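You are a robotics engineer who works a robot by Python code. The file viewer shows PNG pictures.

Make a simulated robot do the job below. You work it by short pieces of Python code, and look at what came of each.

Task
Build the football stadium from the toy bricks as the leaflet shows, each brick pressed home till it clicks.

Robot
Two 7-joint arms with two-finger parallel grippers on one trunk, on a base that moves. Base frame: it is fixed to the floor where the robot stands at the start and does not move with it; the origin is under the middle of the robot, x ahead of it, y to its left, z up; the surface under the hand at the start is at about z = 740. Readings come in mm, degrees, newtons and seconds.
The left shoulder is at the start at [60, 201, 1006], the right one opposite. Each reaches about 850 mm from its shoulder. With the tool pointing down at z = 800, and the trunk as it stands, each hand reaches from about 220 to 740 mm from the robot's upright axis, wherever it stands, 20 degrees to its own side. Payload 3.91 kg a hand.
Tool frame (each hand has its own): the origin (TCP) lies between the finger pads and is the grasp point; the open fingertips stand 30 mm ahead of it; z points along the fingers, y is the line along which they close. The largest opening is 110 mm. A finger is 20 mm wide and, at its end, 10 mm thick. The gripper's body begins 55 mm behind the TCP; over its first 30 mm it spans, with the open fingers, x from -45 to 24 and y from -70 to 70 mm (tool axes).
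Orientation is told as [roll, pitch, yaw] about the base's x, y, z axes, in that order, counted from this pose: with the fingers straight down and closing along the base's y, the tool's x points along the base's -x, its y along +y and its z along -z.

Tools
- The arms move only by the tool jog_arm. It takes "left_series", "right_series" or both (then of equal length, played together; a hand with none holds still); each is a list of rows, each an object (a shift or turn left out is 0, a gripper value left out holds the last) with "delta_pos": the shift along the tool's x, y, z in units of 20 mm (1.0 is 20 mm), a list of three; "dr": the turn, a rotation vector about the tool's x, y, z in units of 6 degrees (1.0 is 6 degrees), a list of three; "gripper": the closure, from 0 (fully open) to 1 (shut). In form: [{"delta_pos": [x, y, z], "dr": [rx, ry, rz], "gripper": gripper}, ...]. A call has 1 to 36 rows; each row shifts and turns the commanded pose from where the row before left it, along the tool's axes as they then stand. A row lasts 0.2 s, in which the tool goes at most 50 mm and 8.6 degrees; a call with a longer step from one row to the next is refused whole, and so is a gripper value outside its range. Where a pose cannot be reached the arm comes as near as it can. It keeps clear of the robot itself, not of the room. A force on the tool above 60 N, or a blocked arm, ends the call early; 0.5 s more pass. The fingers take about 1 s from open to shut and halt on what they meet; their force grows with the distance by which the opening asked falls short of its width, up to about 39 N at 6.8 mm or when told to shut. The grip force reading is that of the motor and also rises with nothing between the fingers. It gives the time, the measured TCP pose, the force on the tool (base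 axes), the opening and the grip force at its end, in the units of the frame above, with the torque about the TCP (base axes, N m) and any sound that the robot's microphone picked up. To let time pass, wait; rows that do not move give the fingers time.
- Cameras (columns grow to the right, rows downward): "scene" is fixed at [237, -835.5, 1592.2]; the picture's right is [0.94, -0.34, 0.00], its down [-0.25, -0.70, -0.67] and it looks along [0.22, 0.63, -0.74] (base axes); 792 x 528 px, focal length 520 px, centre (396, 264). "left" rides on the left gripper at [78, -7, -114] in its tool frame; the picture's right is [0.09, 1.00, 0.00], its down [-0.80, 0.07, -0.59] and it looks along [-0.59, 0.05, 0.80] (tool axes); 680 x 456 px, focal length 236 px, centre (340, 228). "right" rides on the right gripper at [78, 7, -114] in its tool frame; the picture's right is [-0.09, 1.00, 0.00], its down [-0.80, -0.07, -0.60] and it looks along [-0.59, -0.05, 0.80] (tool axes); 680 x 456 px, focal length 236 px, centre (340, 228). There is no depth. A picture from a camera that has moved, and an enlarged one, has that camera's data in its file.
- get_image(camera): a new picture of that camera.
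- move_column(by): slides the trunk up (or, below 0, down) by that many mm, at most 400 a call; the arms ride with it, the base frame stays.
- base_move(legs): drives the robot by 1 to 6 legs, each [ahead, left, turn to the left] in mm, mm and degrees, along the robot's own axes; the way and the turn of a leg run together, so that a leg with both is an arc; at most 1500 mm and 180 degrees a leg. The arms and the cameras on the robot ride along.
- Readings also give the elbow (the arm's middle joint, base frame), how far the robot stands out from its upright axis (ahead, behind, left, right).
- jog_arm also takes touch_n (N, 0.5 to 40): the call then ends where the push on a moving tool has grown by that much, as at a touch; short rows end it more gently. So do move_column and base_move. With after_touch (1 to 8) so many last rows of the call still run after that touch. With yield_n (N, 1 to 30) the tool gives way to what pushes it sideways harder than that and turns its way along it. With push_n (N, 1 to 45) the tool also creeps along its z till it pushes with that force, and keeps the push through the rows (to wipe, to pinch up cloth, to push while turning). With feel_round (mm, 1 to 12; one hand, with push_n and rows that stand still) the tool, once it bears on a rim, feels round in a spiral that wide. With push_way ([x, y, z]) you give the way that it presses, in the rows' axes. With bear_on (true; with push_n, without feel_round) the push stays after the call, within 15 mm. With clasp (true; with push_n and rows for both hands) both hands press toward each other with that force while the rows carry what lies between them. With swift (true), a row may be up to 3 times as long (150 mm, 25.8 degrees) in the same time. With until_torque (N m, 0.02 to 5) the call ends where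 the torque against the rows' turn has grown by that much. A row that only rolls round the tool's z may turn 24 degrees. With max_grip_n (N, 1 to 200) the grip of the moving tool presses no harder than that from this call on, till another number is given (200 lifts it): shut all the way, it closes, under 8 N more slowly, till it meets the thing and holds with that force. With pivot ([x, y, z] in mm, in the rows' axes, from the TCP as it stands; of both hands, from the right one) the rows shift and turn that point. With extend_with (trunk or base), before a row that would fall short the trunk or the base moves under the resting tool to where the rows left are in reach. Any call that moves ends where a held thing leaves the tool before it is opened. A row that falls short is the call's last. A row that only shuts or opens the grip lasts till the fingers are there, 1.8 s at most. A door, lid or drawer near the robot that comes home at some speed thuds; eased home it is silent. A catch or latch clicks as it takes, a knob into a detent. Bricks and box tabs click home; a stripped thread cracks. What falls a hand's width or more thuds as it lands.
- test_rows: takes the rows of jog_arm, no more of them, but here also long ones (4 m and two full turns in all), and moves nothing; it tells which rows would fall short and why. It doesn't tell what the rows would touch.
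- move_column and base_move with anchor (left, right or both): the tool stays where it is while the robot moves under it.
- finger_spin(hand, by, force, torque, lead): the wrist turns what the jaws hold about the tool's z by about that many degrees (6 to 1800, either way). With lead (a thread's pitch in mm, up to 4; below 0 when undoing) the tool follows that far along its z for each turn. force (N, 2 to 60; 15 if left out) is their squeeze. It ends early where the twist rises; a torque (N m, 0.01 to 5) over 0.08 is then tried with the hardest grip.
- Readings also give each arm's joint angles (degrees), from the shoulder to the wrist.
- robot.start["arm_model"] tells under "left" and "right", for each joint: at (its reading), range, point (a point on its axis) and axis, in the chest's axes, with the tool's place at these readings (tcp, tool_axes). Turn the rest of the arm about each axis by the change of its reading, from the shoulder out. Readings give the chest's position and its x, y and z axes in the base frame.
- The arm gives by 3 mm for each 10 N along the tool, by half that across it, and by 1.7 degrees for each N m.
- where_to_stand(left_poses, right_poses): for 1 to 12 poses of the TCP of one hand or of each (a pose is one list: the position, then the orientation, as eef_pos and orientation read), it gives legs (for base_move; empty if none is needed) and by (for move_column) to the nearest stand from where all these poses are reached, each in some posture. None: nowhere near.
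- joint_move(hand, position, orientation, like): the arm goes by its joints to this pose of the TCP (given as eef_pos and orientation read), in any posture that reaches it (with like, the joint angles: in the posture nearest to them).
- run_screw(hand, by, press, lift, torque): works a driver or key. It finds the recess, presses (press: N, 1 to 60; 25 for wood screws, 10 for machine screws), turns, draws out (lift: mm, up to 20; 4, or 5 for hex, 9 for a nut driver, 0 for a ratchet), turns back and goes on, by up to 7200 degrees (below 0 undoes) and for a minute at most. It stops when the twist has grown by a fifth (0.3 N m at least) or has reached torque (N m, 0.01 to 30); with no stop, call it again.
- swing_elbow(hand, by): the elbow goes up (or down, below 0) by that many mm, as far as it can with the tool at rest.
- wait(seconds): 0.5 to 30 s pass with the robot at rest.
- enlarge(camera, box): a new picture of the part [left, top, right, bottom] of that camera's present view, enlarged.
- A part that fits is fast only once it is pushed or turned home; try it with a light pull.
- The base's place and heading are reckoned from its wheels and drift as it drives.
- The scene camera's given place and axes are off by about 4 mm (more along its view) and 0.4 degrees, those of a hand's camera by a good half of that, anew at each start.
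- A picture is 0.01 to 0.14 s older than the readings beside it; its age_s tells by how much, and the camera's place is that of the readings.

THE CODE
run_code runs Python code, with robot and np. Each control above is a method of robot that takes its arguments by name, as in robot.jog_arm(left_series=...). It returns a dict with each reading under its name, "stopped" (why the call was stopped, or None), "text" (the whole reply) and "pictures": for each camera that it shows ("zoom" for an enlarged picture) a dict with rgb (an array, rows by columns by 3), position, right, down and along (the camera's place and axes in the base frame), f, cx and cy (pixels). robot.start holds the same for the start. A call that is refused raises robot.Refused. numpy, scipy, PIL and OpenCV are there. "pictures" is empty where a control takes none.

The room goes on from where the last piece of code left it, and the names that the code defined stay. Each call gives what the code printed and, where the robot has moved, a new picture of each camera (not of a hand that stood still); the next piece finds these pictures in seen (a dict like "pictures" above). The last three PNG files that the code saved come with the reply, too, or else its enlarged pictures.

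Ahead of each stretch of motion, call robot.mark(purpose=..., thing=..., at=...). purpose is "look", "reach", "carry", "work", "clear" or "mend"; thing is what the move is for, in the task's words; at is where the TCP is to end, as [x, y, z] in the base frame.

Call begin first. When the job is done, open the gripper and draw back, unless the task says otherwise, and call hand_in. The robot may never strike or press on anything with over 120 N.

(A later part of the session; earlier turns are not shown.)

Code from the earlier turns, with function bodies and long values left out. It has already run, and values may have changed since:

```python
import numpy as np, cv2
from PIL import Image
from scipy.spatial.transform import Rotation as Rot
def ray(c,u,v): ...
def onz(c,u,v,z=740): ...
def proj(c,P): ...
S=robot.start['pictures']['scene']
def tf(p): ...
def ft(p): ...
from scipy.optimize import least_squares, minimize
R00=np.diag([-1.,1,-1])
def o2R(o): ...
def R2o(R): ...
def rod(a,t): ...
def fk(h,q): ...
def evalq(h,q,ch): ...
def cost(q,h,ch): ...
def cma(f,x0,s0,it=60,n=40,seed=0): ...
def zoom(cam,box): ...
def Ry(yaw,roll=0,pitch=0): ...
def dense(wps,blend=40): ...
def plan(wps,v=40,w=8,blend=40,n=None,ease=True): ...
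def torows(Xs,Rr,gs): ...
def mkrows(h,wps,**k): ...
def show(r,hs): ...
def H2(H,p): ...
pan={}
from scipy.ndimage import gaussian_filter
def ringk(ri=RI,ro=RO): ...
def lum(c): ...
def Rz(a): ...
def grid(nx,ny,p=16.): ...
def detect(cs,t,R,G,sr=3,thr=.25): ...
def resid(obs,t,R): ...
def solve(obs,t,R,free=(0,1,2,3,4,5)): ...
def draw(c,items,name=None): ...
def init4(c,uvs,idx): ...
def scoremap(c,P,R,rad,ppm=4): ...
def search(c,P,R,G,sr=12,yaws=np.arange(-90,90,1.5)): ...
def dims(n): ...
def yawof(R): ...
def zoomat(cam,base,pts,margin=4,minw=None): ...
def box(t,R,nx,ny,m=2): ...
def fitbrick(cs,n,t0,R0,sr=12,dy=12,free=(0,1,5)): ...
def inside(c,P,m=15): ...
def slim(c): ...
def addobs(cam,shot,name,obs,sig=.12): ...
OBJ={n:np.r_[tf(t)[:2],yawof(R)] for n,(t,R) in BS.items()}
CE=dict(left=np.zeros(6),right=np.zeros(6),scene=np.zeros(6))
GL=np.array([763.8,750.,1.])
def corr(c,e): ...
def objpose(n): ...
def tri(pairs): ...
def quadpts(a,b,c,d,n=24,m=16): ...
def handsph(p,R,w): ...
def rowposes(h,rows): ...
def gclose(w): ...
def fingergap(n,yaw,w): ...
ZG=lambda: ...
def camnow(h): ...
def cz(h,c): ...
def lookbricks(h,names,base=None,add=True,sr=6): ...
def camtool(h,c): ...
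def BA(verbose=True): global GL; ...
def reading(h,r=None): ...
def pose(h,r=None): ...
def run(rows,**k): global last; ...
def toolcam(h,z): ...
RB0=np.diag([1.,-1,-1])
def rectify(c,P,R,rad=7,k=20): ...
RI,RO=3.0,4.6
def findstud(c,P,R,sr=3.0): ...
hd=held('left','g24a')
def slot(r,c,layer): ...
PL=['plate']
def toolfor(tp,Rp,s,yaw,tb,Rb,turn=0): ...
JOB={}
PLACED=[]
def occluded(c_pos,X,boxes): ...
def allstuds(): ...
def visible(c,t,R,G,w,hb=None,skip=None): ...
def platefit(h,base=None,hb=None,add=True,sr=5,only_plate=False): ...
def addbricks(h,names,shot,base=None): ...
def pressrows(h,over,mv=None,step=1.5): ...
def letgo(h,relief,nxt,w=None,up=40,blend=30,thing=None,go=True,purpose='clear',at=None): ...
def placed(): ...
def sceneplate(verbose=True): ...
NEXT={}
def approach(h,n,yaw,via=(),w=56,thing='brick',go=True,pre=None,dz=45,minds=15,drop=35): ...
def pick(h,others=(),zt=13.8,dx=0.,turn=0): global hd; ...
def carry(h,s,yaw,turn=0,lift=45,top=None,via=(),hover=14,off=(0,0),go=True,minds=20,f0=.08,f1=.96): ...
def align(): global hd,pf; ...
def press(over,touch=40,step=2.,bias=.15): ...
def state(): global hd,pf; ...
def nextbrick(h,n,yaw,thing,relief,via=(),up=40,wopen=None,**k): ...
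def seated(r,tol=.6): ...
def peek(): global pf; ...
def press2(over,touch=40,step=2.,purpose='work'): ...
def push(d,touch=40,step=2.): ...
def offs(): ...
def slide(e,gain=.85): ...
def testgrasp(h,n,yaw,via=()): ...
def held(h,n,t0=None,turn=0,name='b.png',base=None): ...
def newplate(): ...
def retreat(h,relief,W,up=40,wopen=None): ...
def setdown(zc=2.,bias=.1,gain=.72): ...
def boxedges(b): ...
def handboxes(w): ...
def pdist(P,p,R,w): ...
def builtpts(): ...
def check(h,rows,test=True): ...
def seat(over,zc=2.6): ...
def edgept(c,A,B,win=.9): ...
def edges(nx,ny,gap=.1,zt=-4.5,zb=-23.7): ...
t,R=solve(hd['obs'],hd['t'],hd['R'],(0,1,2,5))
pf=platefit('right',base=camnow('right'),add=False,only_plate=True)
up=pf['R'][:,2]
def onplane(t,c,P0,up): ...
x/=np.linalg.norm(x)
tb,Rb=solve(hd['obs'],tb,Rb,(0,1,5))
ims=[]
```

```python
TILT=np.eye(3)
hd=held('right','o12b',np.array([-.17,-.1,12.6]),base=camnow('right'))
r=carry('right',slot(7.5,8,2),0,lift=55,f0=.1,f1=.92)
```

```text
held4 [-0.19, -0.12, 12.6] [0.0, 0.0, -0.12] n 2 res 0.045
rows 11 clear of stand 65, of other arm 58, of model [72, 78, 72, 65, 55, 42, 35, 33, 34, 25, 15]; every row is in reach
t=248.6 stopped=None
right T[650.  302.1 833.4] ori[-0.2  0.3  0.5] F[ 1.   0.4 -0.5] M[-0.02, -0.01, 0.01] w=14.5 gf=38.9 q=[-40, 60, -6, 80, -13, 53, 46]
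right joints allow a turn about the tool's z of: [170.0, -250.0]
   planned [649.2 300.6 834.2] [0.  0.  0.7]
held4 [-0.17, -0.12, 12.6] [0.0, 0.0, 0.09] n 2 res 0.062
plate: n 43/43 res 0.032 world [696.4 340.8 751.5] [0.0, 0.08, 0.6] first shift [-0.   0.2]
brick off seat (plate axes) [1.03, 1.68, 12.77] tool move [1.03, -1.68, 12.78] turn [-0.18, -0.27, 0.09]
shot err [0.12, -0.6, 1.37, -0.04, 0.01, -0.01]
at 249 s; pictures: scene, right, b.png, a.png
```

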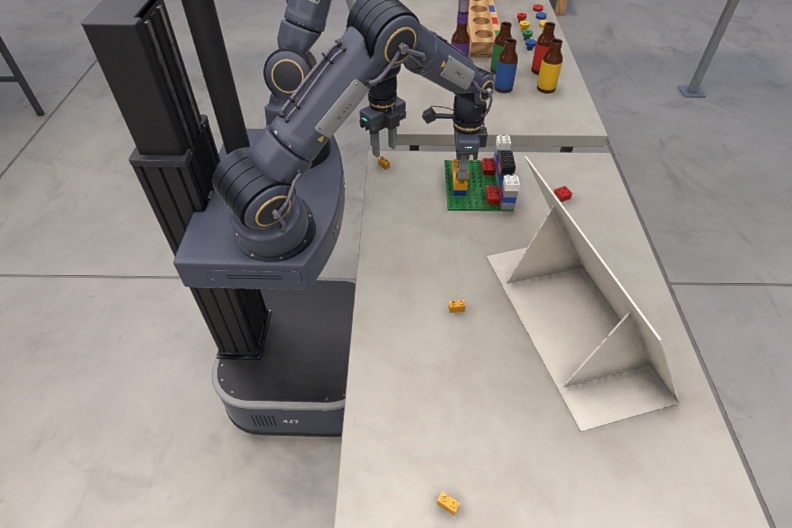

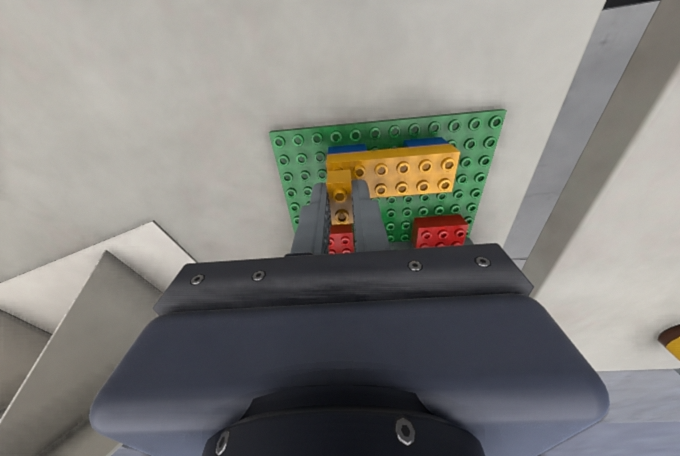

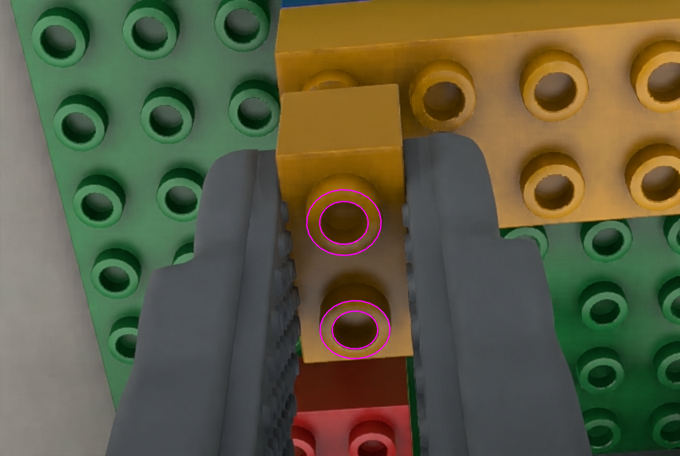

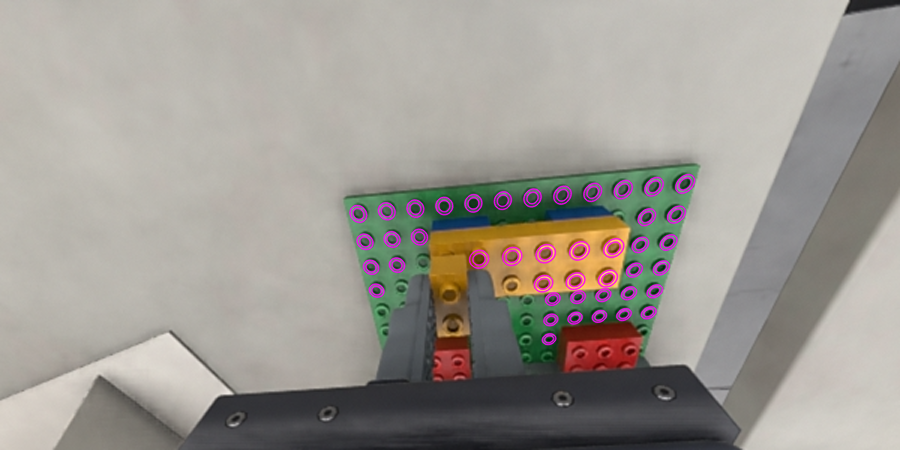

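```python
e=setdown(2.6);print(e)
```

```text
t=249.9 stopped=None
right T[649.1 300.2 823. ] ori[-0.2 -0.2  0.5] F[-0.1 -0.2  2.4] M[0.02, 0.0, -0.01] w=14.5 gf=39.0 q=[-40, 61, -7, 81, -14, 51, 46]
right joints allow a turn about the tool's z of: [170.0, -250.0]
   planned [649.4 301.  823. ] [-0.   0.   0.5]
held4 [-0.18, -0.12, 12.6] [0.0, 0.0, 0.13] n 2 res 0.057
plate: n 38/38 res 0.031 world [698.  339.9 749. ] [-0.02, 0.06, 0.62] first shift [ 0.5 -1.4]
brick off seat free [0.21, -0.04, 3.28] [-0.26, -0.18, 0.15]
brick off seat level [-0.01, 0.02, 3.66] [0.0, 0.0, 0.0]
[ 0.2 -0.   3.3]
at 250 s; pictures: scene, right, b.png
```

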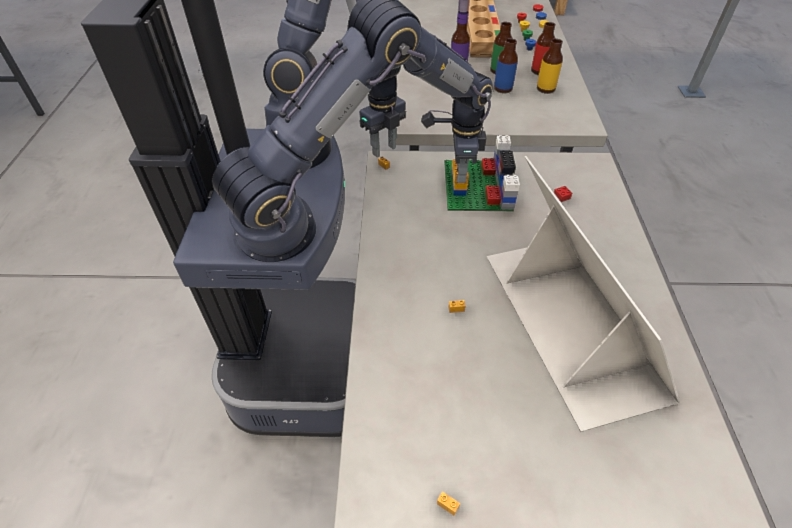

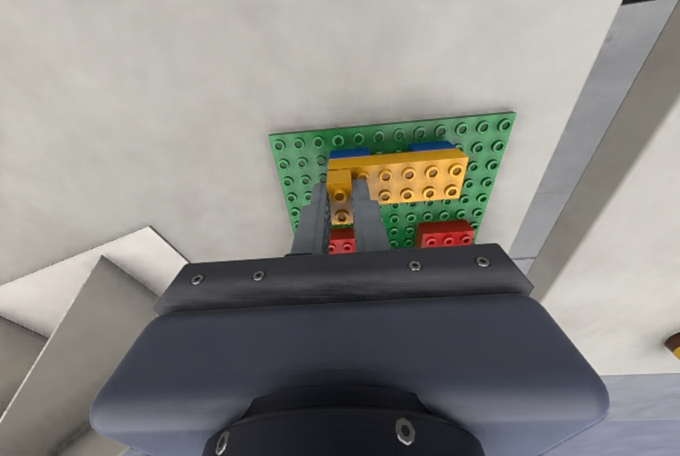

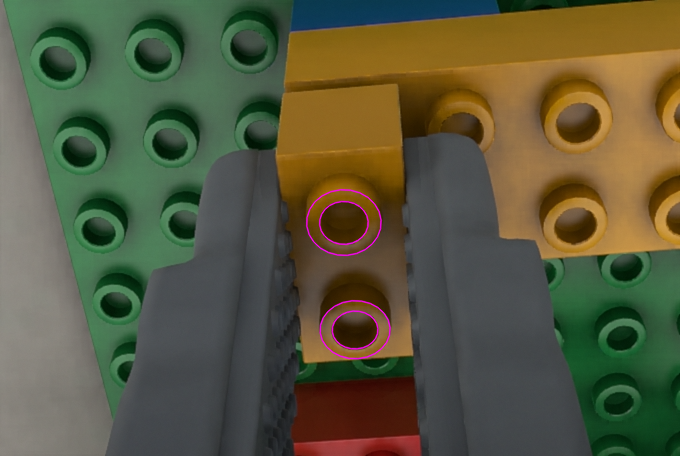

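```python
r=push(9+2.6)
if seated(r):
    o=OBJ['o12c'];r=nextbrick('right','o12c',o[2],'orange 1x2 brick',8.7,drop=12,dz=40,minds=25,w=42,via=[(ft([622,150,852]),Ry(3),gclose(36))])
    newplate()
```

```text
t=251.6 stopped=None
right T[648.9 299.4 820.9] ori[-0.  -0.1  0.5] F[-3.3 -2.7 21.6] M[-0.11, 0.14, 0.04] w=14.5 gf=38.9 q=[-40, 61, -6, 81, -14, 50, 46]
right joints allow a turn about the tool's z of: [170.0, -250.0]
heard: click
   planned [649.4 301.  811.4] [-0.   0.   0.5]
held4 [-0.18, -0.11, 12.6] [0.0, 0.0, 0.11] n 2 res 0.063
plate: n 38/38 res 0.031 world [697.5 341.4 750.3] [0.1, 0.12, 0.57] first shift [0.6 0.5]
brick off seat free [0.22, -0.09, -0.19] [0.09, -0.21, 0.12]
brick off seat level [-0.0, -0.0, 0.19] [0.0, 0.0, 0.0]
SEATED
finger gap (np.float64(260.3), 'plate')
rows 15 clear of stand 64, of other arm 65, of model [0, 0, 1, 8, 20, 31, 61, 89, 112, 141, 173, 206, 237, 259, 262]; every row is in reach
t=252.9 stopped=None
right T[648.8 299.1 821.4] ori[-0.1 -0.   0.5] F[ 0.5  0.7 -0.3] M[0.01, 0.01, -0.02] w=29.4 gf=0.1 q=[-40, 61, -6, 81, -14, 51, 46]
right joints allow a turn about the tool's z of: [170.0, -250.0]
   planned [649.4 301.  820.1] [-0.   0.   0.5]
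t=255.9 stopped=None
right T[624.5 -54.  818.5] ori[0.  0.  7.2] F[ 0.   0.8 -0.7] M[0.0, -0.03, 0.01] w=41.1 gf=0.1 q=[-3, 33, -12, 110, -22, 37, 3]
right joints allow a turn about the tool's z of: [240.0, -200.0]
   planned [626.  -51.7 817. ] [-0.   0.   7.3]
plate now [697.0, 341.02, 0.64] scene studs 43
at 256 s; pictures: scene, right, b.png
```

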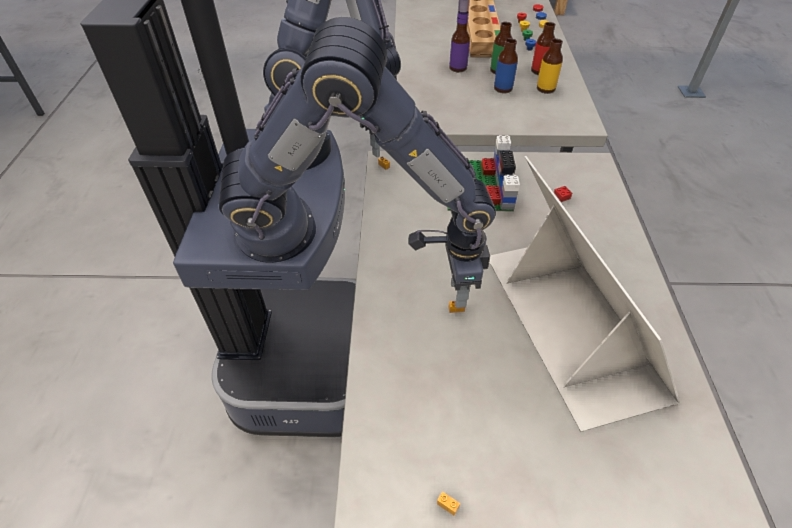

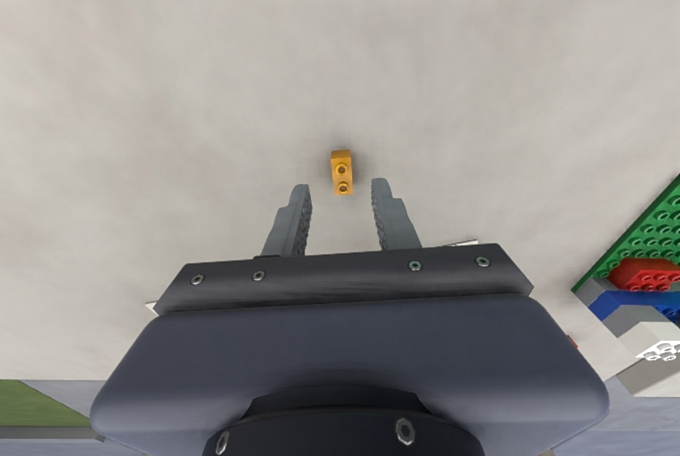

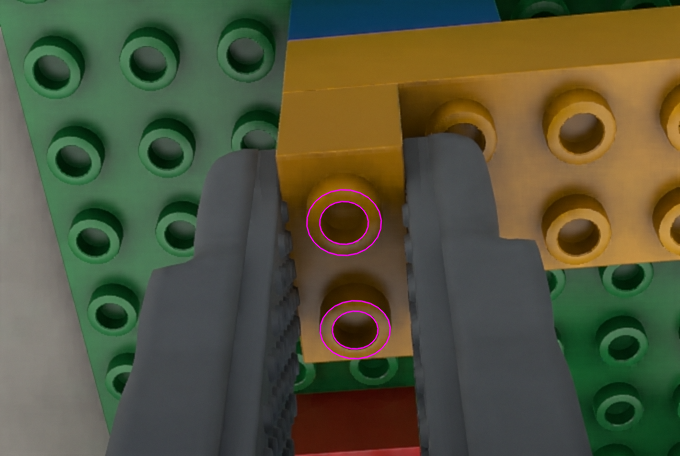

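```python
EK=['top','bot','far']
def meas12(hd,t,R):
    c=hd['c'];E=edges(2,1);return [edgept(c,t+R@E[k][0],t+R@E[k][1],1.1) for k in EK]
def res12(hd,M,t,R):
    c=hd['c'];E=edges(2,1);s=c['f']/((t-c['position'])@c['along']);o=[]
    for k,m in zip(EK,M): o.append((m[0]-proj(c,t+R@(np.array(E[k][0])+E[k][1])/2))@m[1]/s)
    for ob in hd['obs']: o+=list((ob[2]-proj(c,t+R@ob[1]))/s)
    return np.array(o)
Rw=pf['R']@Rz(JOB['yaw'])@R00@RB0;t0,_=solve(hd['obs'],pf['t']+pf['R']@JOB['s'],Rw,(2,));t0,R0_=solve(hd['obs'],t0,Rw,(0,1,5))
CAL=res12(hd,meas12(hd,t0,R0_),t0,R0_);print(t0.round(2).tolist(),CAL.round(3).tolist())
def depth12(h):
    global hd
    M=meas12(hd,hd['t'],hd['R']);R=hd['R']
    f=lambda x:np.r_[(res12(hd,M,x[:3],R@Rz(x[3]))-CAL)/.06,(x[2]-14)/1.2]
    r=least_squares(f,np.r_[hd['t'],0]);print('depth',r.x.round(2).tolist(),r.fun.round(1).tolist(),'contrast',[round(float(m[2])) for m in M])
    hd=held(h,NEXT[h]['n'],r.x[:3],base=camnow(h))
pick('left',zt=14.3);depth12('left')
r=carry('left',slot(7.5,3,2),0,lift=55,f0=.1,f1=.92)
```

```text
[0.05, -0.09, 12.22] [-0.512, -0.263, -0.051, 0.005, 0.075, -0.005, -0.064]
o12a [457.6 414.7 762.8] d [0.4 0.6 0. ] yaw -47.7 s 0.64 n 2 res 0.01
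shot err [-0.56, 0.12, 0.05, -0.0, -0.02, -0.01] move [ -0.8  -1.3 -38. ] CE [-0.55, 0.33, 2.3, -0.1, -0.14, -0.11]
t=257.7 stopped=None
left T[456.6 413.2 778.8] ori[  0.    0.3 -47.6] F[ 0.3  0.4 -0.3] M[0.01, 0.01, 0.01] w=14.6 gf=39.1 q=[-3, 30, -8, 144, -73, 17, 21]
left joints allow a turn about the tool's z of: [200.0, -300.0]
   planned [457.3 414.1 777.1] [  0.    0.  -47.7]
held4 [-0.54, 0.05, 14.3] [0.0, 0.0, 0.23] n 2 res 0.056
depth [-0.63, 0.06, 14.46, -0.16] [5.1, -4.5, -0.9, 0.2, 0.3, -0.2, 0.1, 0.4] contrast [11, 12, 18]
held4 [-0.66, 0.04, 14.46] [0.0, 0.0, 0.22] n 2 res 0.075
rows 9 clear of stand 225, of other arm 269, of model [142, 145, 123, 93, 66, 44, 36, 29, 17]; every row is in reach
t=260.0 stopped=None
left T[648.4 378.9 836.7] ori[-0.1 -0.1  0.5] F[-0.9 -0.1  0.3] M[0.0, 0.02, -0.02] w=14.6 gf=39.0 q=[-4, 37, 1, 105, -30, 44, 29]
left joints allow a turn about the tool's z of: [220.0, -220.0]
   planned [647.9 380.4 836.1] [-0.   0.   0.4]
held4 [-0.63, 0.03, 14.46] [0.0, 0.0, 0.4] n 2 res 0.067
plate: n 35/35 res 0.043 world [696.7 341.9 749.7] [0.04, -0.08, 0.88] first shift [-0.7  0.9]
brick off seat (plate axes) [-0.23, 0.3, 13.51] tool move [-0.23, -0.3, 13.51] turn [-0.06, -0.03, -0.0]
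shot err [-0.5, 0.61, -0.2, 0.04, -0.09, 0.09]
at 260 s; pictures: scene, left, b.png, a.png
```

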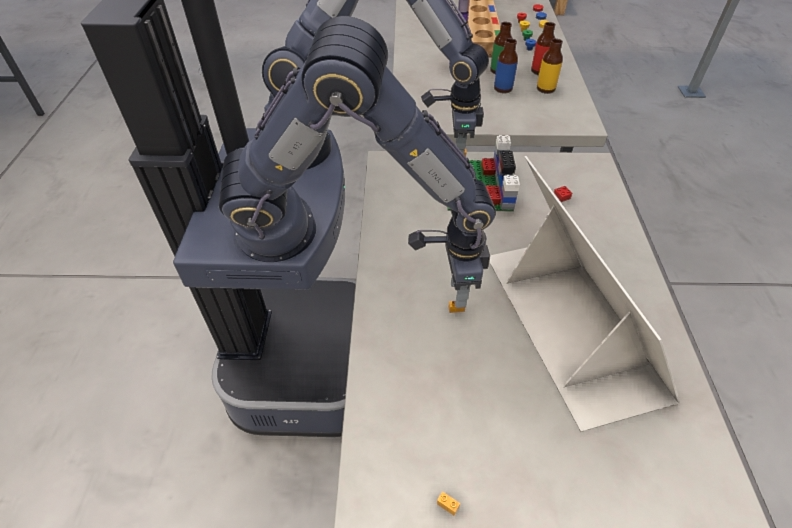

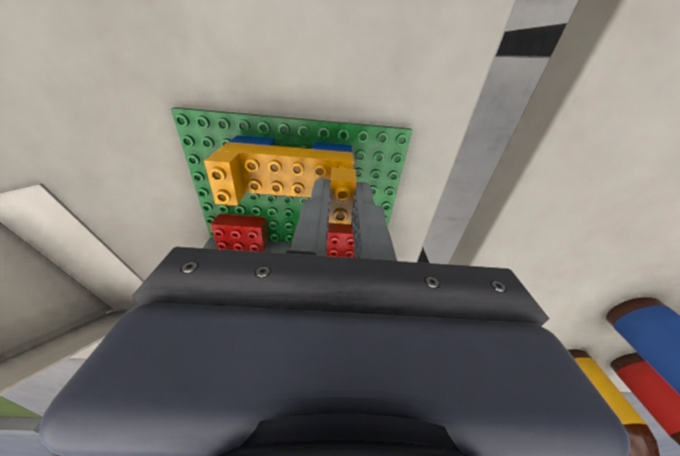

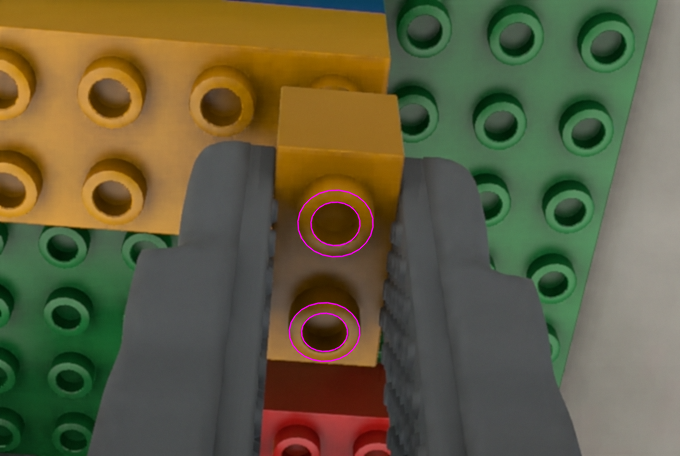

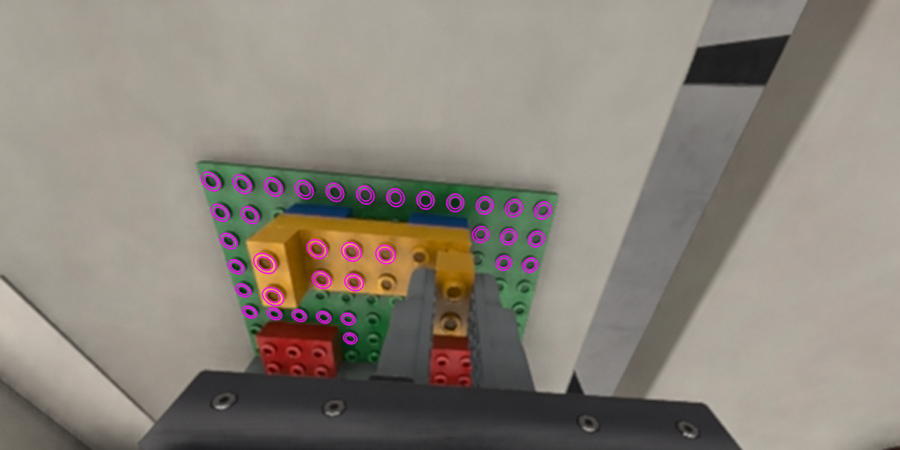

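```python
if seat(9):
    r=retreat('left',8.7,[(ft([560,545,920]),Ry(0),0.)]);newplate()
```

```text
t=261.3 stopped=None
left T[647.3 380.3 825.7] ori[0.  0.  0.4] F[0.5 0.7 3. ] M[0.04, -0.01, -0.05] w=14.6 gf=38.7 q=[-4, 38, 0, 106, -31, 42, 29]
left joints allow a turn about the tool's z of: [230.0, -220.0]
   planned [647.6 380.5 824.7] [ 0.  -0.   0.4]
held4 [-0.65, -0.06, 14.46] [0.0, 0.0, 0.37] n 2 res 0.072
plate: n 33/33 res 0.043 world [695.8 341.2 749.2] [-0.01, 0.18, 0.78] first shift [-1.5  0.4]
brick off seat free [-0.26, 0.03, 3.76] [0.0, -0.19, -0.01]
brick off seat level [-0.01, -0.0, 3.38] [-0.0, 0.0, -0.0]
t=263.1 stopped=None
left T[647.4 380.  822.9] ori[0.1 0.2 0.6] F[-1.9  3.  21.8] M[0.17, 0.25, 0.0] w=14.6 gf=38.9 q=[-4, 39, 0, 105, -31, 42, 29]
left joints allow a turn about the tool's z of: [230.0, -220.0]
heard: click
   planned [647.6 380.5 813.1] [ 0.  -0.   0.4]
held4 [-0.64, -0.05, 14.46] [0.0, 0.0, 0.42] n 2 res 0.067
plate: n 32/32 res 0.039 world [695.1 340.8 749.1] [0.04, 0.23, 0.83] first shift [-2.2 -0.1]
brick off seat free [-0.13, -0.03, 0.08] [0.07, 0.01, 0.06]
brick off seat level [-0.0, 0.0, -0.11] [-0.0, 0.0, -0.0]
SEATED
rows 11 clear of stand 225, of other arm 268, of model [0, 0, 2, 9, 29, 40, 58, 81, 107, 127, 137]; every row is in reach
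t=266.2 stopped=None
left T[558.4 543.8 921. ] ori[ 0.2 -0.1  0.3] F[ 0.1  0.1 -0.2] M[0.03, -0.02, -0.01] w=109.9 gf=0.0 q=[14, 10, -3, 114, -24, 53, -2]
left joints allow a turn about the tool's z of: [170.0, -180.0]
   planned [560. 545. 920.] [0. 0. 0.]
plate now [697.04, 340.65, 0.75] scene studs 43
at 266 s; pictures: scene, left, b.png
```

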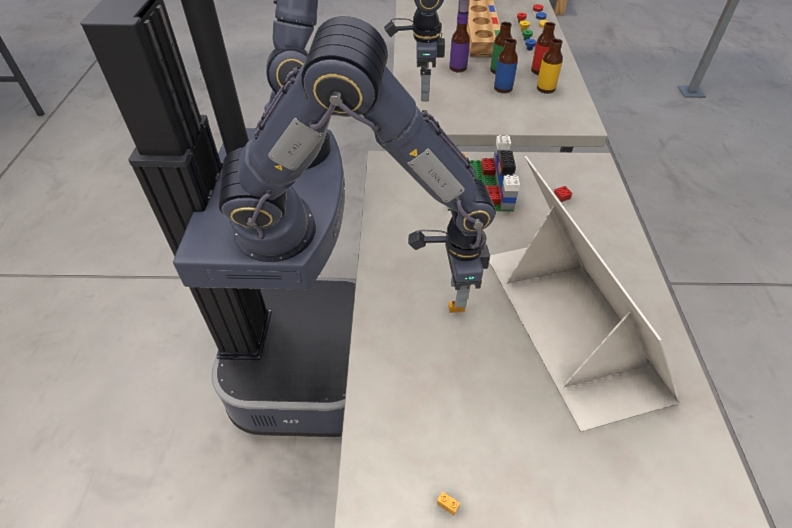

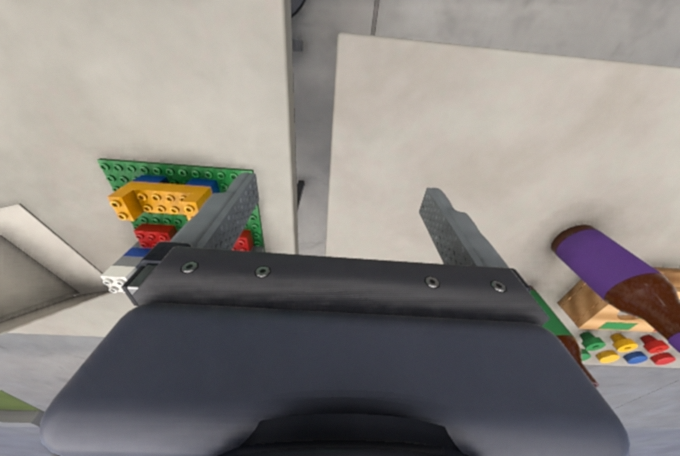

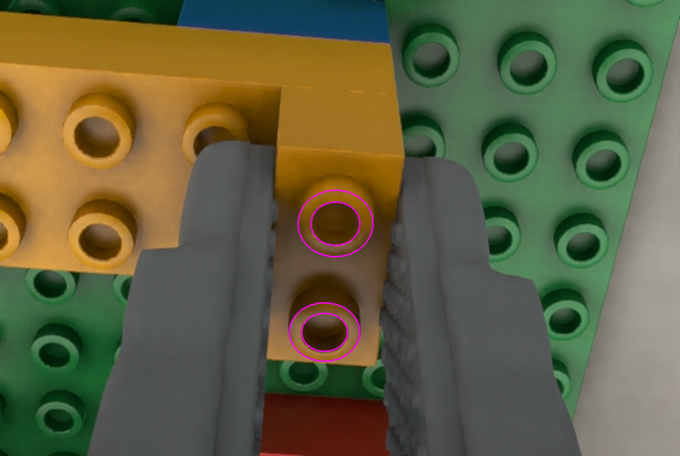

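```python
pick('right',zt=14.2);depth12('right')
r=carry('right',slot(7.5,3,3),0,lift=55,via=[(625,170,872)])
```

```text
o12c [625.5 -52.2 762.8] d [-0.5 -0.5  0. ] yaw 7.3 s 0.57 n 2 res 0.01
shot err [0.36, 0.35, 0.05, -0.02, 0.02, 0.0] move [ -0.3   0.8 -39.7] CE [-0.83, 0.71, -4.04, -0.05, 0.05, 0.01]
t=267.9 stopped=None
right T[625.  -52.7 777.7] ori[ 0.  -0.4  7.1] F[0.5 0.1 1.4] M[0.02, 0.0, 0.02] w=14.4 gf=39.3 q=[-2, 40, -14, 110, -23, 30, 4]
right joints allow a turn about the tool's z of: [240.0, -210.0]
   planned [625.9 -51.7 777. ] [0.  0.  7.3]
held4 [0.08, -0.03, 14.2] [0.0, 0.0, 0.12] n 2 res 0.007
depth [-0.11, -0.05, 14.61, -0.01] [3.8, -2.4, -0.2, 0.0, -0.3, 0.1, 1.7, 0.5] contrast [19, 17, 30]
held4 [-0.17, -0.05, 14.61] [0.0, 0.0, 0.1] n 2 res 0.010
rows 15 clear of stand 68, of other arm 45, of model [259, 264, 242, 213, 187, 158, 131, 107, 74, 48, 36, 37, 38, 31, 18]; every row is in reach
t=271.8 stopped=None
right T[646.9 380.7 857.2] ori[0.2 0.  0.5] F[ 0.3  0.  -0.6] M[0.0, 0.0, 0.02] w=14.3 gf=39.1 q=[-46, 67, -4, 66, -12, 62, 50]
right joints allow a turn about the tool's z of: [150.0, -240.0]
   planned [648.4 380.1 855.4] [-0.   0.   0.6]
held4 [-0.23, -0.05, 14.61] [0.0, 0.0, 0.0] n 2 res 0.054
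plate: n 41/42 res 0.040 world [697.4 339.9 749.7] [-0.03, 0.11, 0.81] first shift [ 0.1 -0.6]
brick off seat (plate axes) [-0.34, 0.6, 15.17] tool move [-0.34, -0.6, 15.17] turn [0.2, 0.09, -0.11]
shot err [0.53, -0.3, -0.54, -0.06, 0.01, 0.04]
at 272 s; pictures: scene, right, b.png, a.png
```

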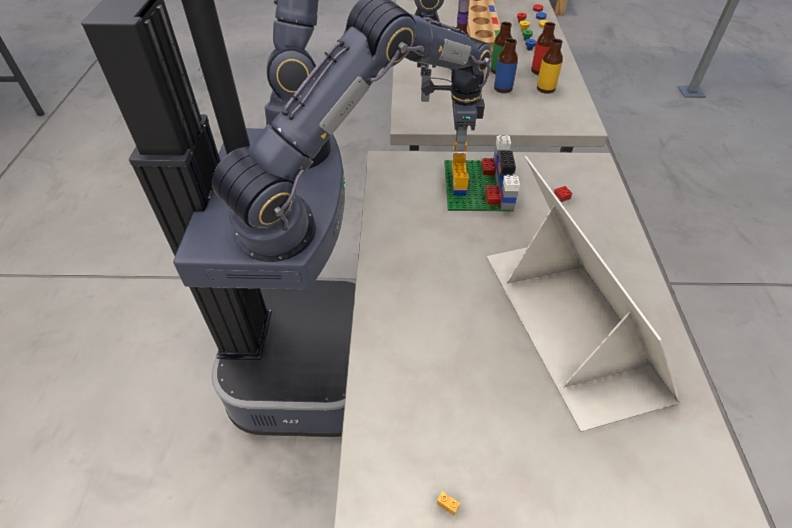

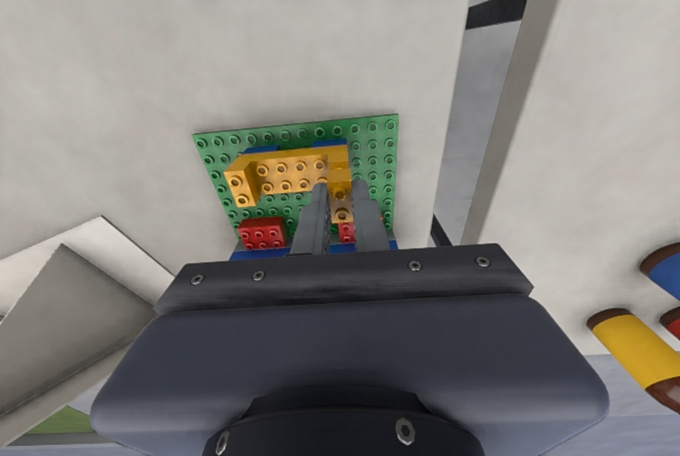

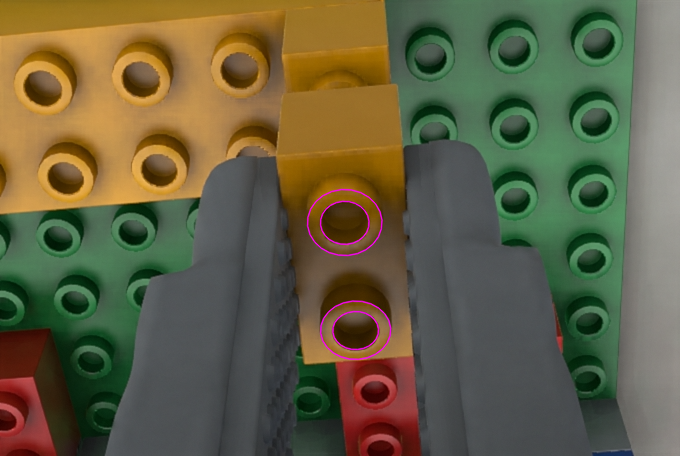

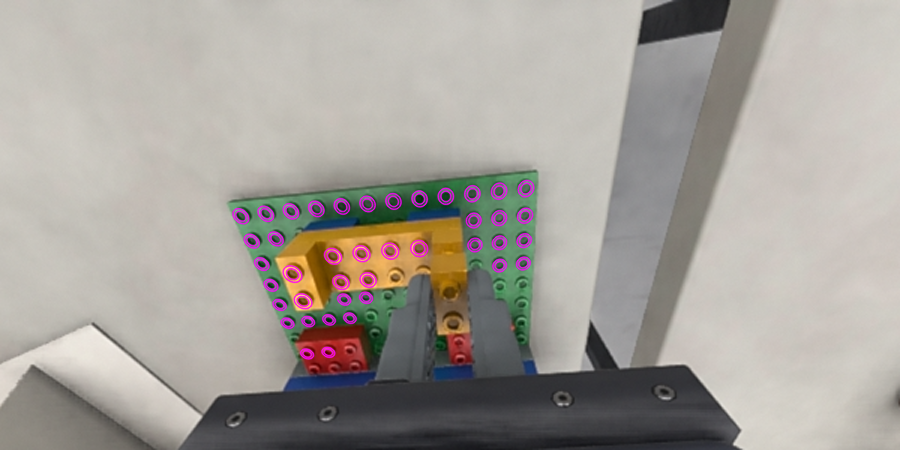

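```python
if seat(9):
    o=OBJ['o12d'];r=nextbrick('right','o12d',o[2],'orange 1x2 brick',8.7,up=46,drop=10,dz=40,minds=25,w=42,via=[(ft([620,150,876]),Ry(-8),gclose(36))])
    newplate()
```

```text
t=273.1 stopped=None
right T[648.4 379.6 845.8] ori[-0.5  0.1  0.5] F[ 0.  -0.6  0.9] M[-0.03, -0.01, 0.0] w=14.3 gf=39.5 q=[-46, 68, -4, 65, -12, 62, 50]
right joints allow a turn about the tool's z of: [150.0, -240.0]
   planned [648.3 380.1 844.1] [0.  0.1 0.8]
held4 [-0.25, -0.01, 14.61] [0.0, 0.0, 0.05] n 2 res 0.055
plate: n 41/42 res 0.040 world [696.1 339.9 751.2] [0.0, 0.12, 0.73] first shift [-0.8 -0.9]
brick off seat free [0.24, 0.08, 3.34] [-0.35, -0.03, -0.07]
brick off seat level [-0.0, 0.02, 3.74] [0.0, 0.0, 0.0]
t=274.9 stopped=None
right T[648.6 379.3 841.8] ori[-0.3 -0.1  0.5] F[-3.  -1.8 20.3] M[-0.07, 0.09, 0.01] w=14.4 gf=38.6 q=[-45, 68, -4, 65, -12, 61, 50]
right joints allow a turn about the tool's z of: [150.0, -240.0]
heard: click
   planned [648.2 380.1 832.5] [0.  0.1 0.8]
held4 [-0.24, -0.03, 14.61] [0.0, 0.0, -0.1] n 2 res 0.054
plate: n 41/43 res 0.043 world [697.2 340.7 750.4] [-0.01, 0.04, 0.8] first shift [0.1 0.1]
brick off seat free [0.22, 0.09, -0.27] [-0.3, -0.18, -0.21]
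brick off seat level [-0.0, 0.0, 0.1] [0.0, 0.0, 0.0]
SEATED
finger gap (np.float64(640.9), 'plate')
rows 26 clear of stand 72, of other arm 46, of model [0, 0, 5, 11, 28, 39, 44, 51, 75, 108, 135, 164, 196, 231, 267, 304, 341, 377, 412, 448, 485, 522, 560, 598, 626, 633]; every row is in reach
t=276.0 stopped=None
right T[648.6 379.2 842. ] ori[-0.5  0.   0.4] F[-0.3 -0.3 -0.5] M[-0.03, 0.0, 0.01] w=29.3 gf=0.0 q=[-46, 68, -4, 66, -12, 61, 50]
right joints allow a turn about the tool's z of: [150.0, -240.0]
   planned [648.2 380.1 841.2] [0.  0.1 0.8]
t=282.1 stopped=None
right T[ 594.8 -433.2  818.8] ori[  0.2  -0.1 -32.1] F[ 0.1 -0.4 -1.1] M[0.02, -0.04, 0.0] w=42.4 gf=0.0 q=[40, 42, -18, 65, 0, 58, -20]
right joints allow a turn about the tool's z of: [220.0, -170.0]
   planned [ 594.8 -431.8  817. ] [  0.   0. -32.]
plate now [697.13, 340.52, 0.73] scene studs 93
at 282 s; pictures: scene, right, b.png
```

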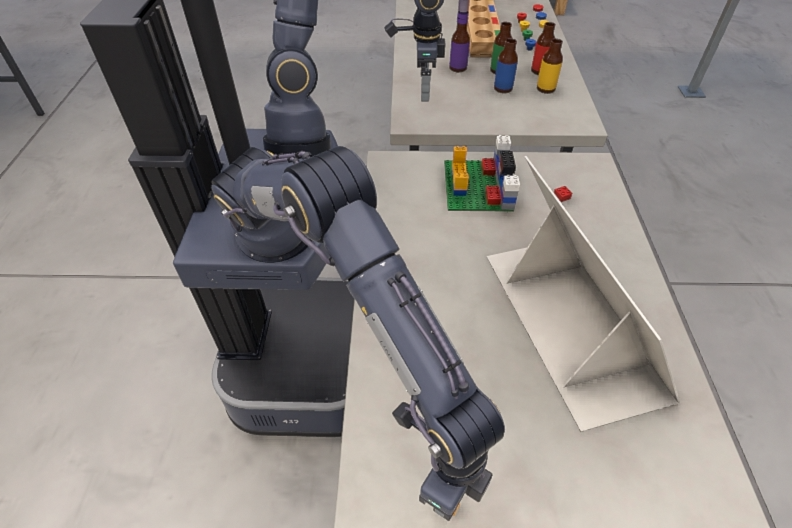

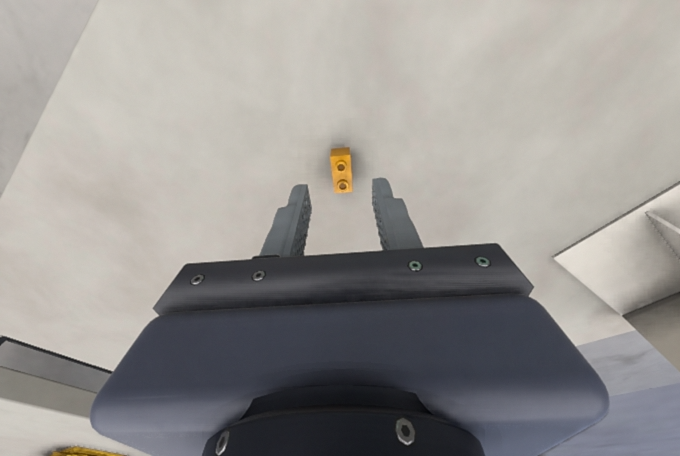

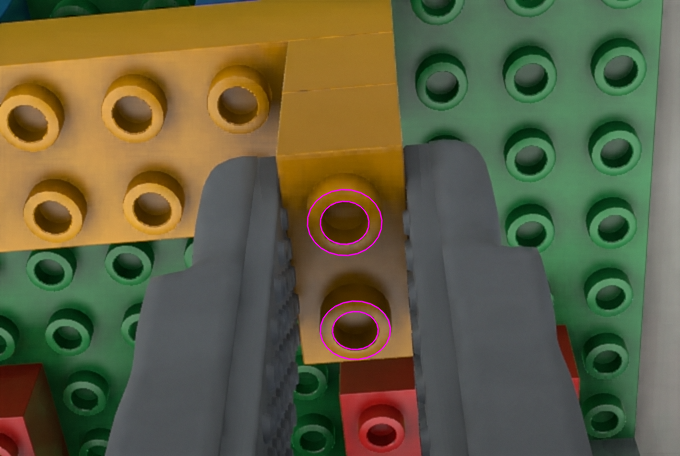

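```python
pick('right',zt=14.2);depth12('right')
hd=held('right','o12d',hd['t']+[.18,0,-.3],base=camnow('right'))
r=carry('right',slot(7.5,8,3),0,lift=55,via=[(622,130,872)])
```

```text
o12d [ 594.3 -430.8  762.8] d [-0.5  1.   0. ] yaw -32.0 s 0.70 n 2 res 0.02
shot err [-0.39, 0.64, 0.24, -0.03, -0.02, -0.0] move [ -0.3   1.3 -42.1] CE [-0.8, 0.73, -4.03, -0.05, 0.04, 0.02]
t=283.7 stopped=None
right T[ 593.3 -431.7  777.3] ori[  0.1   0.2 -32.1] F[ 0.2 -0.2  0.7] M[-0.01, -0.02, -0.01] w=14.2 gf=38.6 q=[42, 47, -17, 65, 1, 54, -20]
right joints allow a turn about the tool's z of: [220.0, -170.0]
   planned [ 594.7 -431.7  777. ] [  0.   0. -32.]
held4 [-0.07, 0.0, 14.2] [0.0, 0.0, -0.12] n 2 res 0.054
depth [-0.01, 0.0, 14.14, -0.06] [4.4, -3.5, -0.6, 0.2, 0.2, -0.1, 0.5, 0.1] contrast [16, 16, 18]
held4 [-0.03, 0.01, 14.14] [0.0, 0.0, -0.08] n 2 res 0.047
held4 [0.15, 0.02, 13.84] [0.0, 0.0, -0.08] n 2 res 0.033
rows 22 clear of stand 70, of other arm 113, of model [630, 631, 598, 560, 523, 486, 450, 414, 378, 342, 305, 270, 236, 205, 174, 143, 116, 84, 54, 38, 30, 17]; every row is in reach
t=289.3 stopped=None
right T[648.6 298.6 854.8] ori[-0.3  0.1  0.7] F[-0.1 -0.2  0.1] M[0.02, 0.0, 0.02] w=14.1 gf=38.6 q=[-40, 58, -5, 80, -14, 55, 46]
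right joints allow a turn about the tool's z of: [170.0, -250.0]
   planned [649.8 299.9 854.7] [-0.   0.   0.8]
held4 [0.16, 0.0, 13.84] [0.0, 0.0, -0.06] n 2 res 0.033
plate: n 36/38 res 0.051 world [697.8 341.3 750.5] [-0.03, 0.1, 0.73] first shift [0.7 0.8]
brick off seat (plate axes) [-0.98, 0.33, 13.79] tool move [-0.98, -0.33, 13.79] turn [-0.21, 0.0, -0.0]
shot err [-0.71, -0.84, -0.03, -0.04, -0.01, 0.01]
at 289 s; pictures: scene, right, b.png, a.png
```

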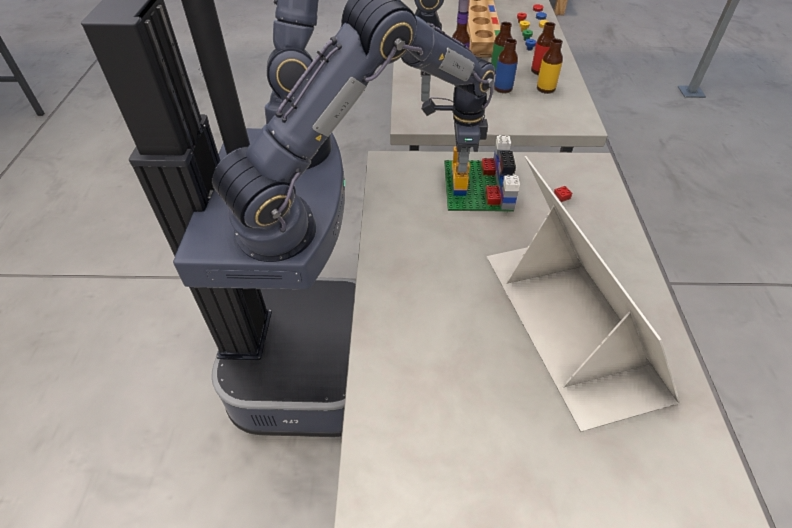

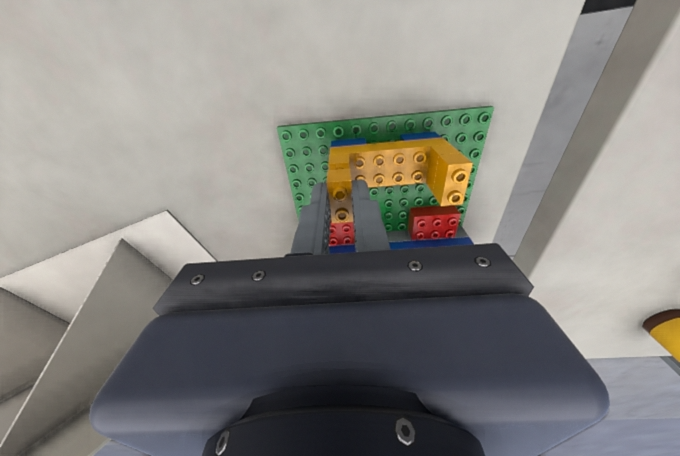

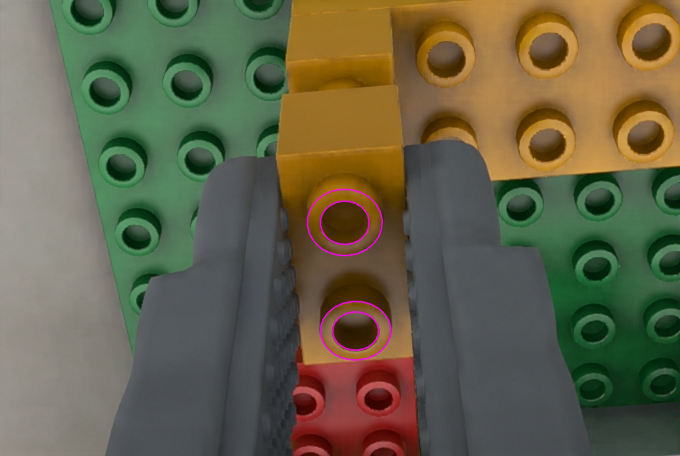

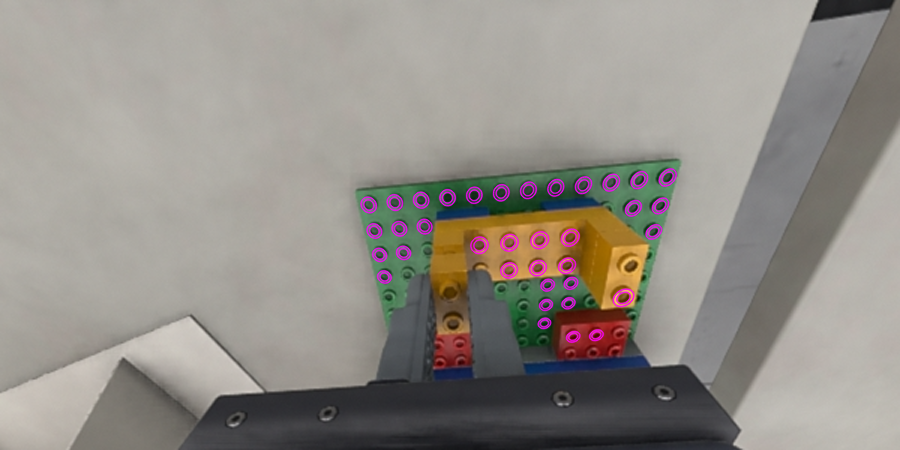

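```python
if seat(9):
    r=retreat('right',8.7,[(ft([630,305,1010]),Ry(0),0.)],up=46);newplate()
```

```text
t=290.7 stopped=None
right T[649.9 299.4 845. ] ori[0.3 0.  0.8] F[ 0.7 -0.4  2.6] M[0.0, 0.04, 0.0] w=14.1 gf=39.3 q=[-39, 58, -4, 81, -15, 54, 46]
right joints allow a turn about the tool's z of: [170.0, -250.0]
   planned [649.7 300.1 843.4] [-0.   0.1  0.8]
held4 [0.22, -0.01, 13.84] [0.0, 0.0, -0.07] n 2 res 0.040
plate: n 36/38 res 0.055 world [695.9 341.2 749. ] [0.02, 0.08, 0.83] first shift [-1.8  0.3]
brick off seat free [-0.06, -0.1, 3.68] [0.27, 0.08, -0.04]
brick off seat level [0.0, -0.02, 3.59] [0.0, 0.0, 0.0]
t=292.4 stopped=None
right T[650.  299.2 841.7] ori[0.3 0.1 0.8] F[-2.6 -2.5 22. ] M[-0.06, 0.18, 0.02] w=14.1 gf=39.1 q=[-39, 59, -4, 80, -15, 54, 46]
right joints allow a turn about the tool's z of: [170.0, -250.0]
heard: click
   planned [649.7 300.1 831.8] [-0.   0.1  0.8]
held4 [0.21, -0.02, 13.84] [0.0, 0.0, -0.1] n 2 res 0.039
plate: n 38/40 res 0.055 world [697.1 339.3 750.2] [-0.02, 0.07, 0.69] first shift [-0.1 -1.3]
brick off seat free [0.0, -0.04, 0.28] [0.21, 0.1, -0.06]
brick off seat level [0.0, -0.0, 0.3] [-0.0, 0.0, 0.0]
SEATED
rows 9 clear of stand 148, of other arm 97, of model [0, 0, 5, 9, 43, 81, 114, 140, 152]; every row is in reach
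t=295.0 stopped=None
right T[ 630.1  304.3 1011.1] ori[ 0.2 -0.1 -0.1] F[-0.1 -0.6 -0.4] M[-0.01, 0.01, 0.01] w=109.9 gf=0.1 q=[-45, 45, -3, 73, -13, 76, 48]
right joints allow a turn about the tool's z of: [170.0, -240.0]
   planned [ 630.  305. 1010.] [-0.  0.  0.]
plate now [697.45, 340.63, 0.75] scene studs 89
at 295 s; pictures: scene, right, b.png
```

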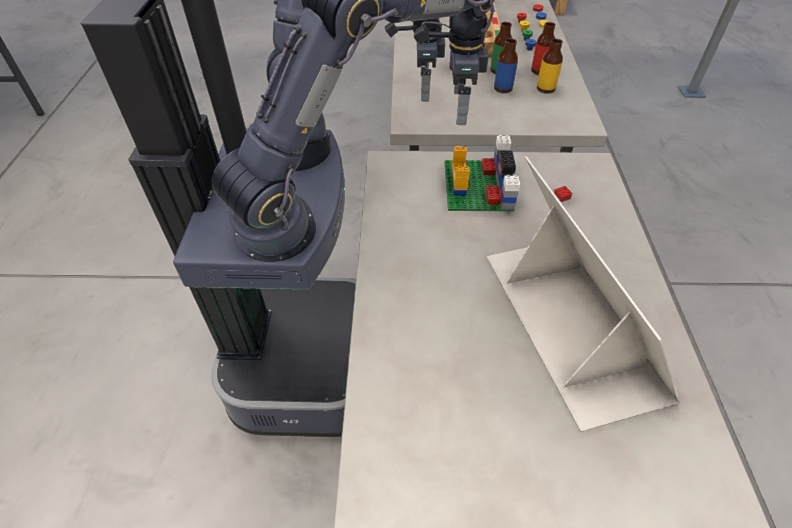

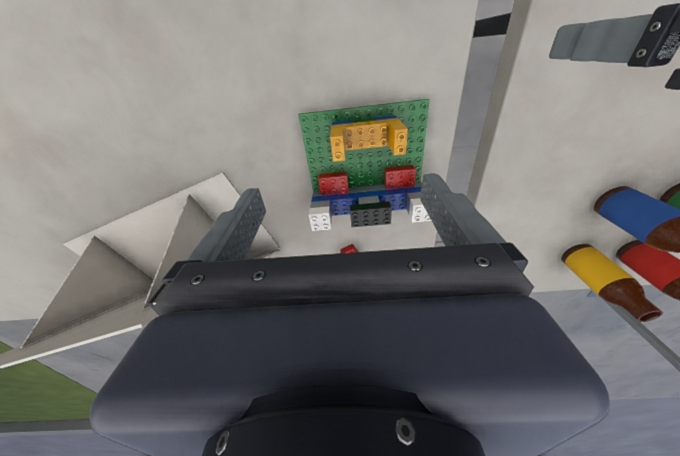

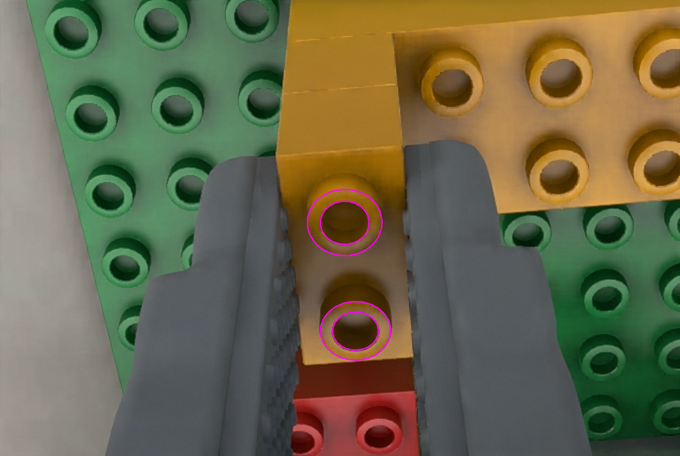

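```python
tp,Rp=objpose(PL[0]);zr=zoom('right',[255,88,475,236]);zs=zoom('scene',[416,125,551,215])
boxes=[(tp+Rp@(s-[0,0,14.2]),Rp,np.array([nx*8,ny*8,9.6])) for n,s,nx,ny in PLACED]
out={}
for nm,c in(('scene',corr(zs,CE['scene'])),('right',cz('right',zr))):
    vis=lambda G:G[[not any(occluded(c['position'],tp+Rp@(g+d),boxes) for d in([4.6,0,0],[-4.6,0,0],[0,-4.6,0],[0,4.6,0])) for g in G]]
    t,R=tp,Rp
    for sr in(3,1.5): obs=detect([c],t,R,vis(allstuds()),sr,.3);t,R=solve(obs,t,R)
    for n,s,nx,ny in PLACED:
        G=vis(grid(nx,ny)+s);obs=detect([c],t,R,G,2.5,.3) if len(G) else []
        if obs: t2,_=solve(obs,t,R,(2,));out.setdefault(n,{})[nm]=(round(float(t2[2]-t[2]),2),len(obs))
for n,s,nx,ny in PLACED: print(n,s,(nx,ny),out.get(n,'covered'))
a=Image.fromarray(zr['rgb'][::-1,::-1][:,::1]);b=Image.fromarray(pan[12]).resize((518,456));im=Image.new('RGB',(1198,456));im.paste(a,(0,0));im.paste(b,(680,0));im.save('a.png')
Image.fromarray(zs['rgb']).save('b.png')
now=camnow('scene')['rgb'];Image.fromarray(np.hstack([S['rgb'][:450,440:720],now[:450,440:720]])).save('c.png')
```

```text
g24a [64.  64.  19.2] (2, 4) covered
g24c [64.   0.  19.2] (2, 4) covered
g24b [ 64.  -64.   19.2] (2, 4) covered
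r23a [32.  56.  19.2] (2, 3) {'scene': (0.04, 6), 'right': (0.2, 6)}
r23b [ 32.  -56.   19.2] (2, 3) {'scene': (0.06, 6), 'right': (0.09, 6)}
b26b [ 64.  -48.   38.4] (2, 6) {'right': (0.01, 4)}
b26a [64.  48.  38.4] (2, 6) {'right': (0.08, 3)}
g22a [64.  80.  57.6] (2, 2) covered
g22b [64.   0.  57.6] (2, 2) covered
g22c [ 64.  -80.   57.6] (2, 2) covered
k24 [64.   0.  76.8] (2, 4) {'scene': (-0.01, 8), 'right': (-0.03, 8)}
w22a [64.  80.  76.8] (2, 2) {'scene': (0.03, 4), 'right': (0.25, 3)}
w22b [ 64.  -80.   76.8] (2, 2) {'scene': (-0.02, 4), 'right': (0.11, 4)}
b22b [-48.   32.   19.2] (2, 2) covered
b22a [-48.  -32.   19.2] (2, 2) covered
o26 [-48.    0.   38.4] (2, 6) {'scene': (-0.01, 2), 'right': (-0.03, 8)}
o12b [-48.  -40.   57.6] (2, 1) covered
o12a [-48.   40.   57.6] (2, 1) covered
o12c [-48.   40.   76.8] (2, 1) {'scene': (0.18, 2), 'right': (0.3, 2)}
o12d [-48.  -40.   76.8] (2, 1) {'scene': (0.1, 2), 'right': (0.34, 2)}
at 295 s; pictures: a.png, b.png, c.png
```

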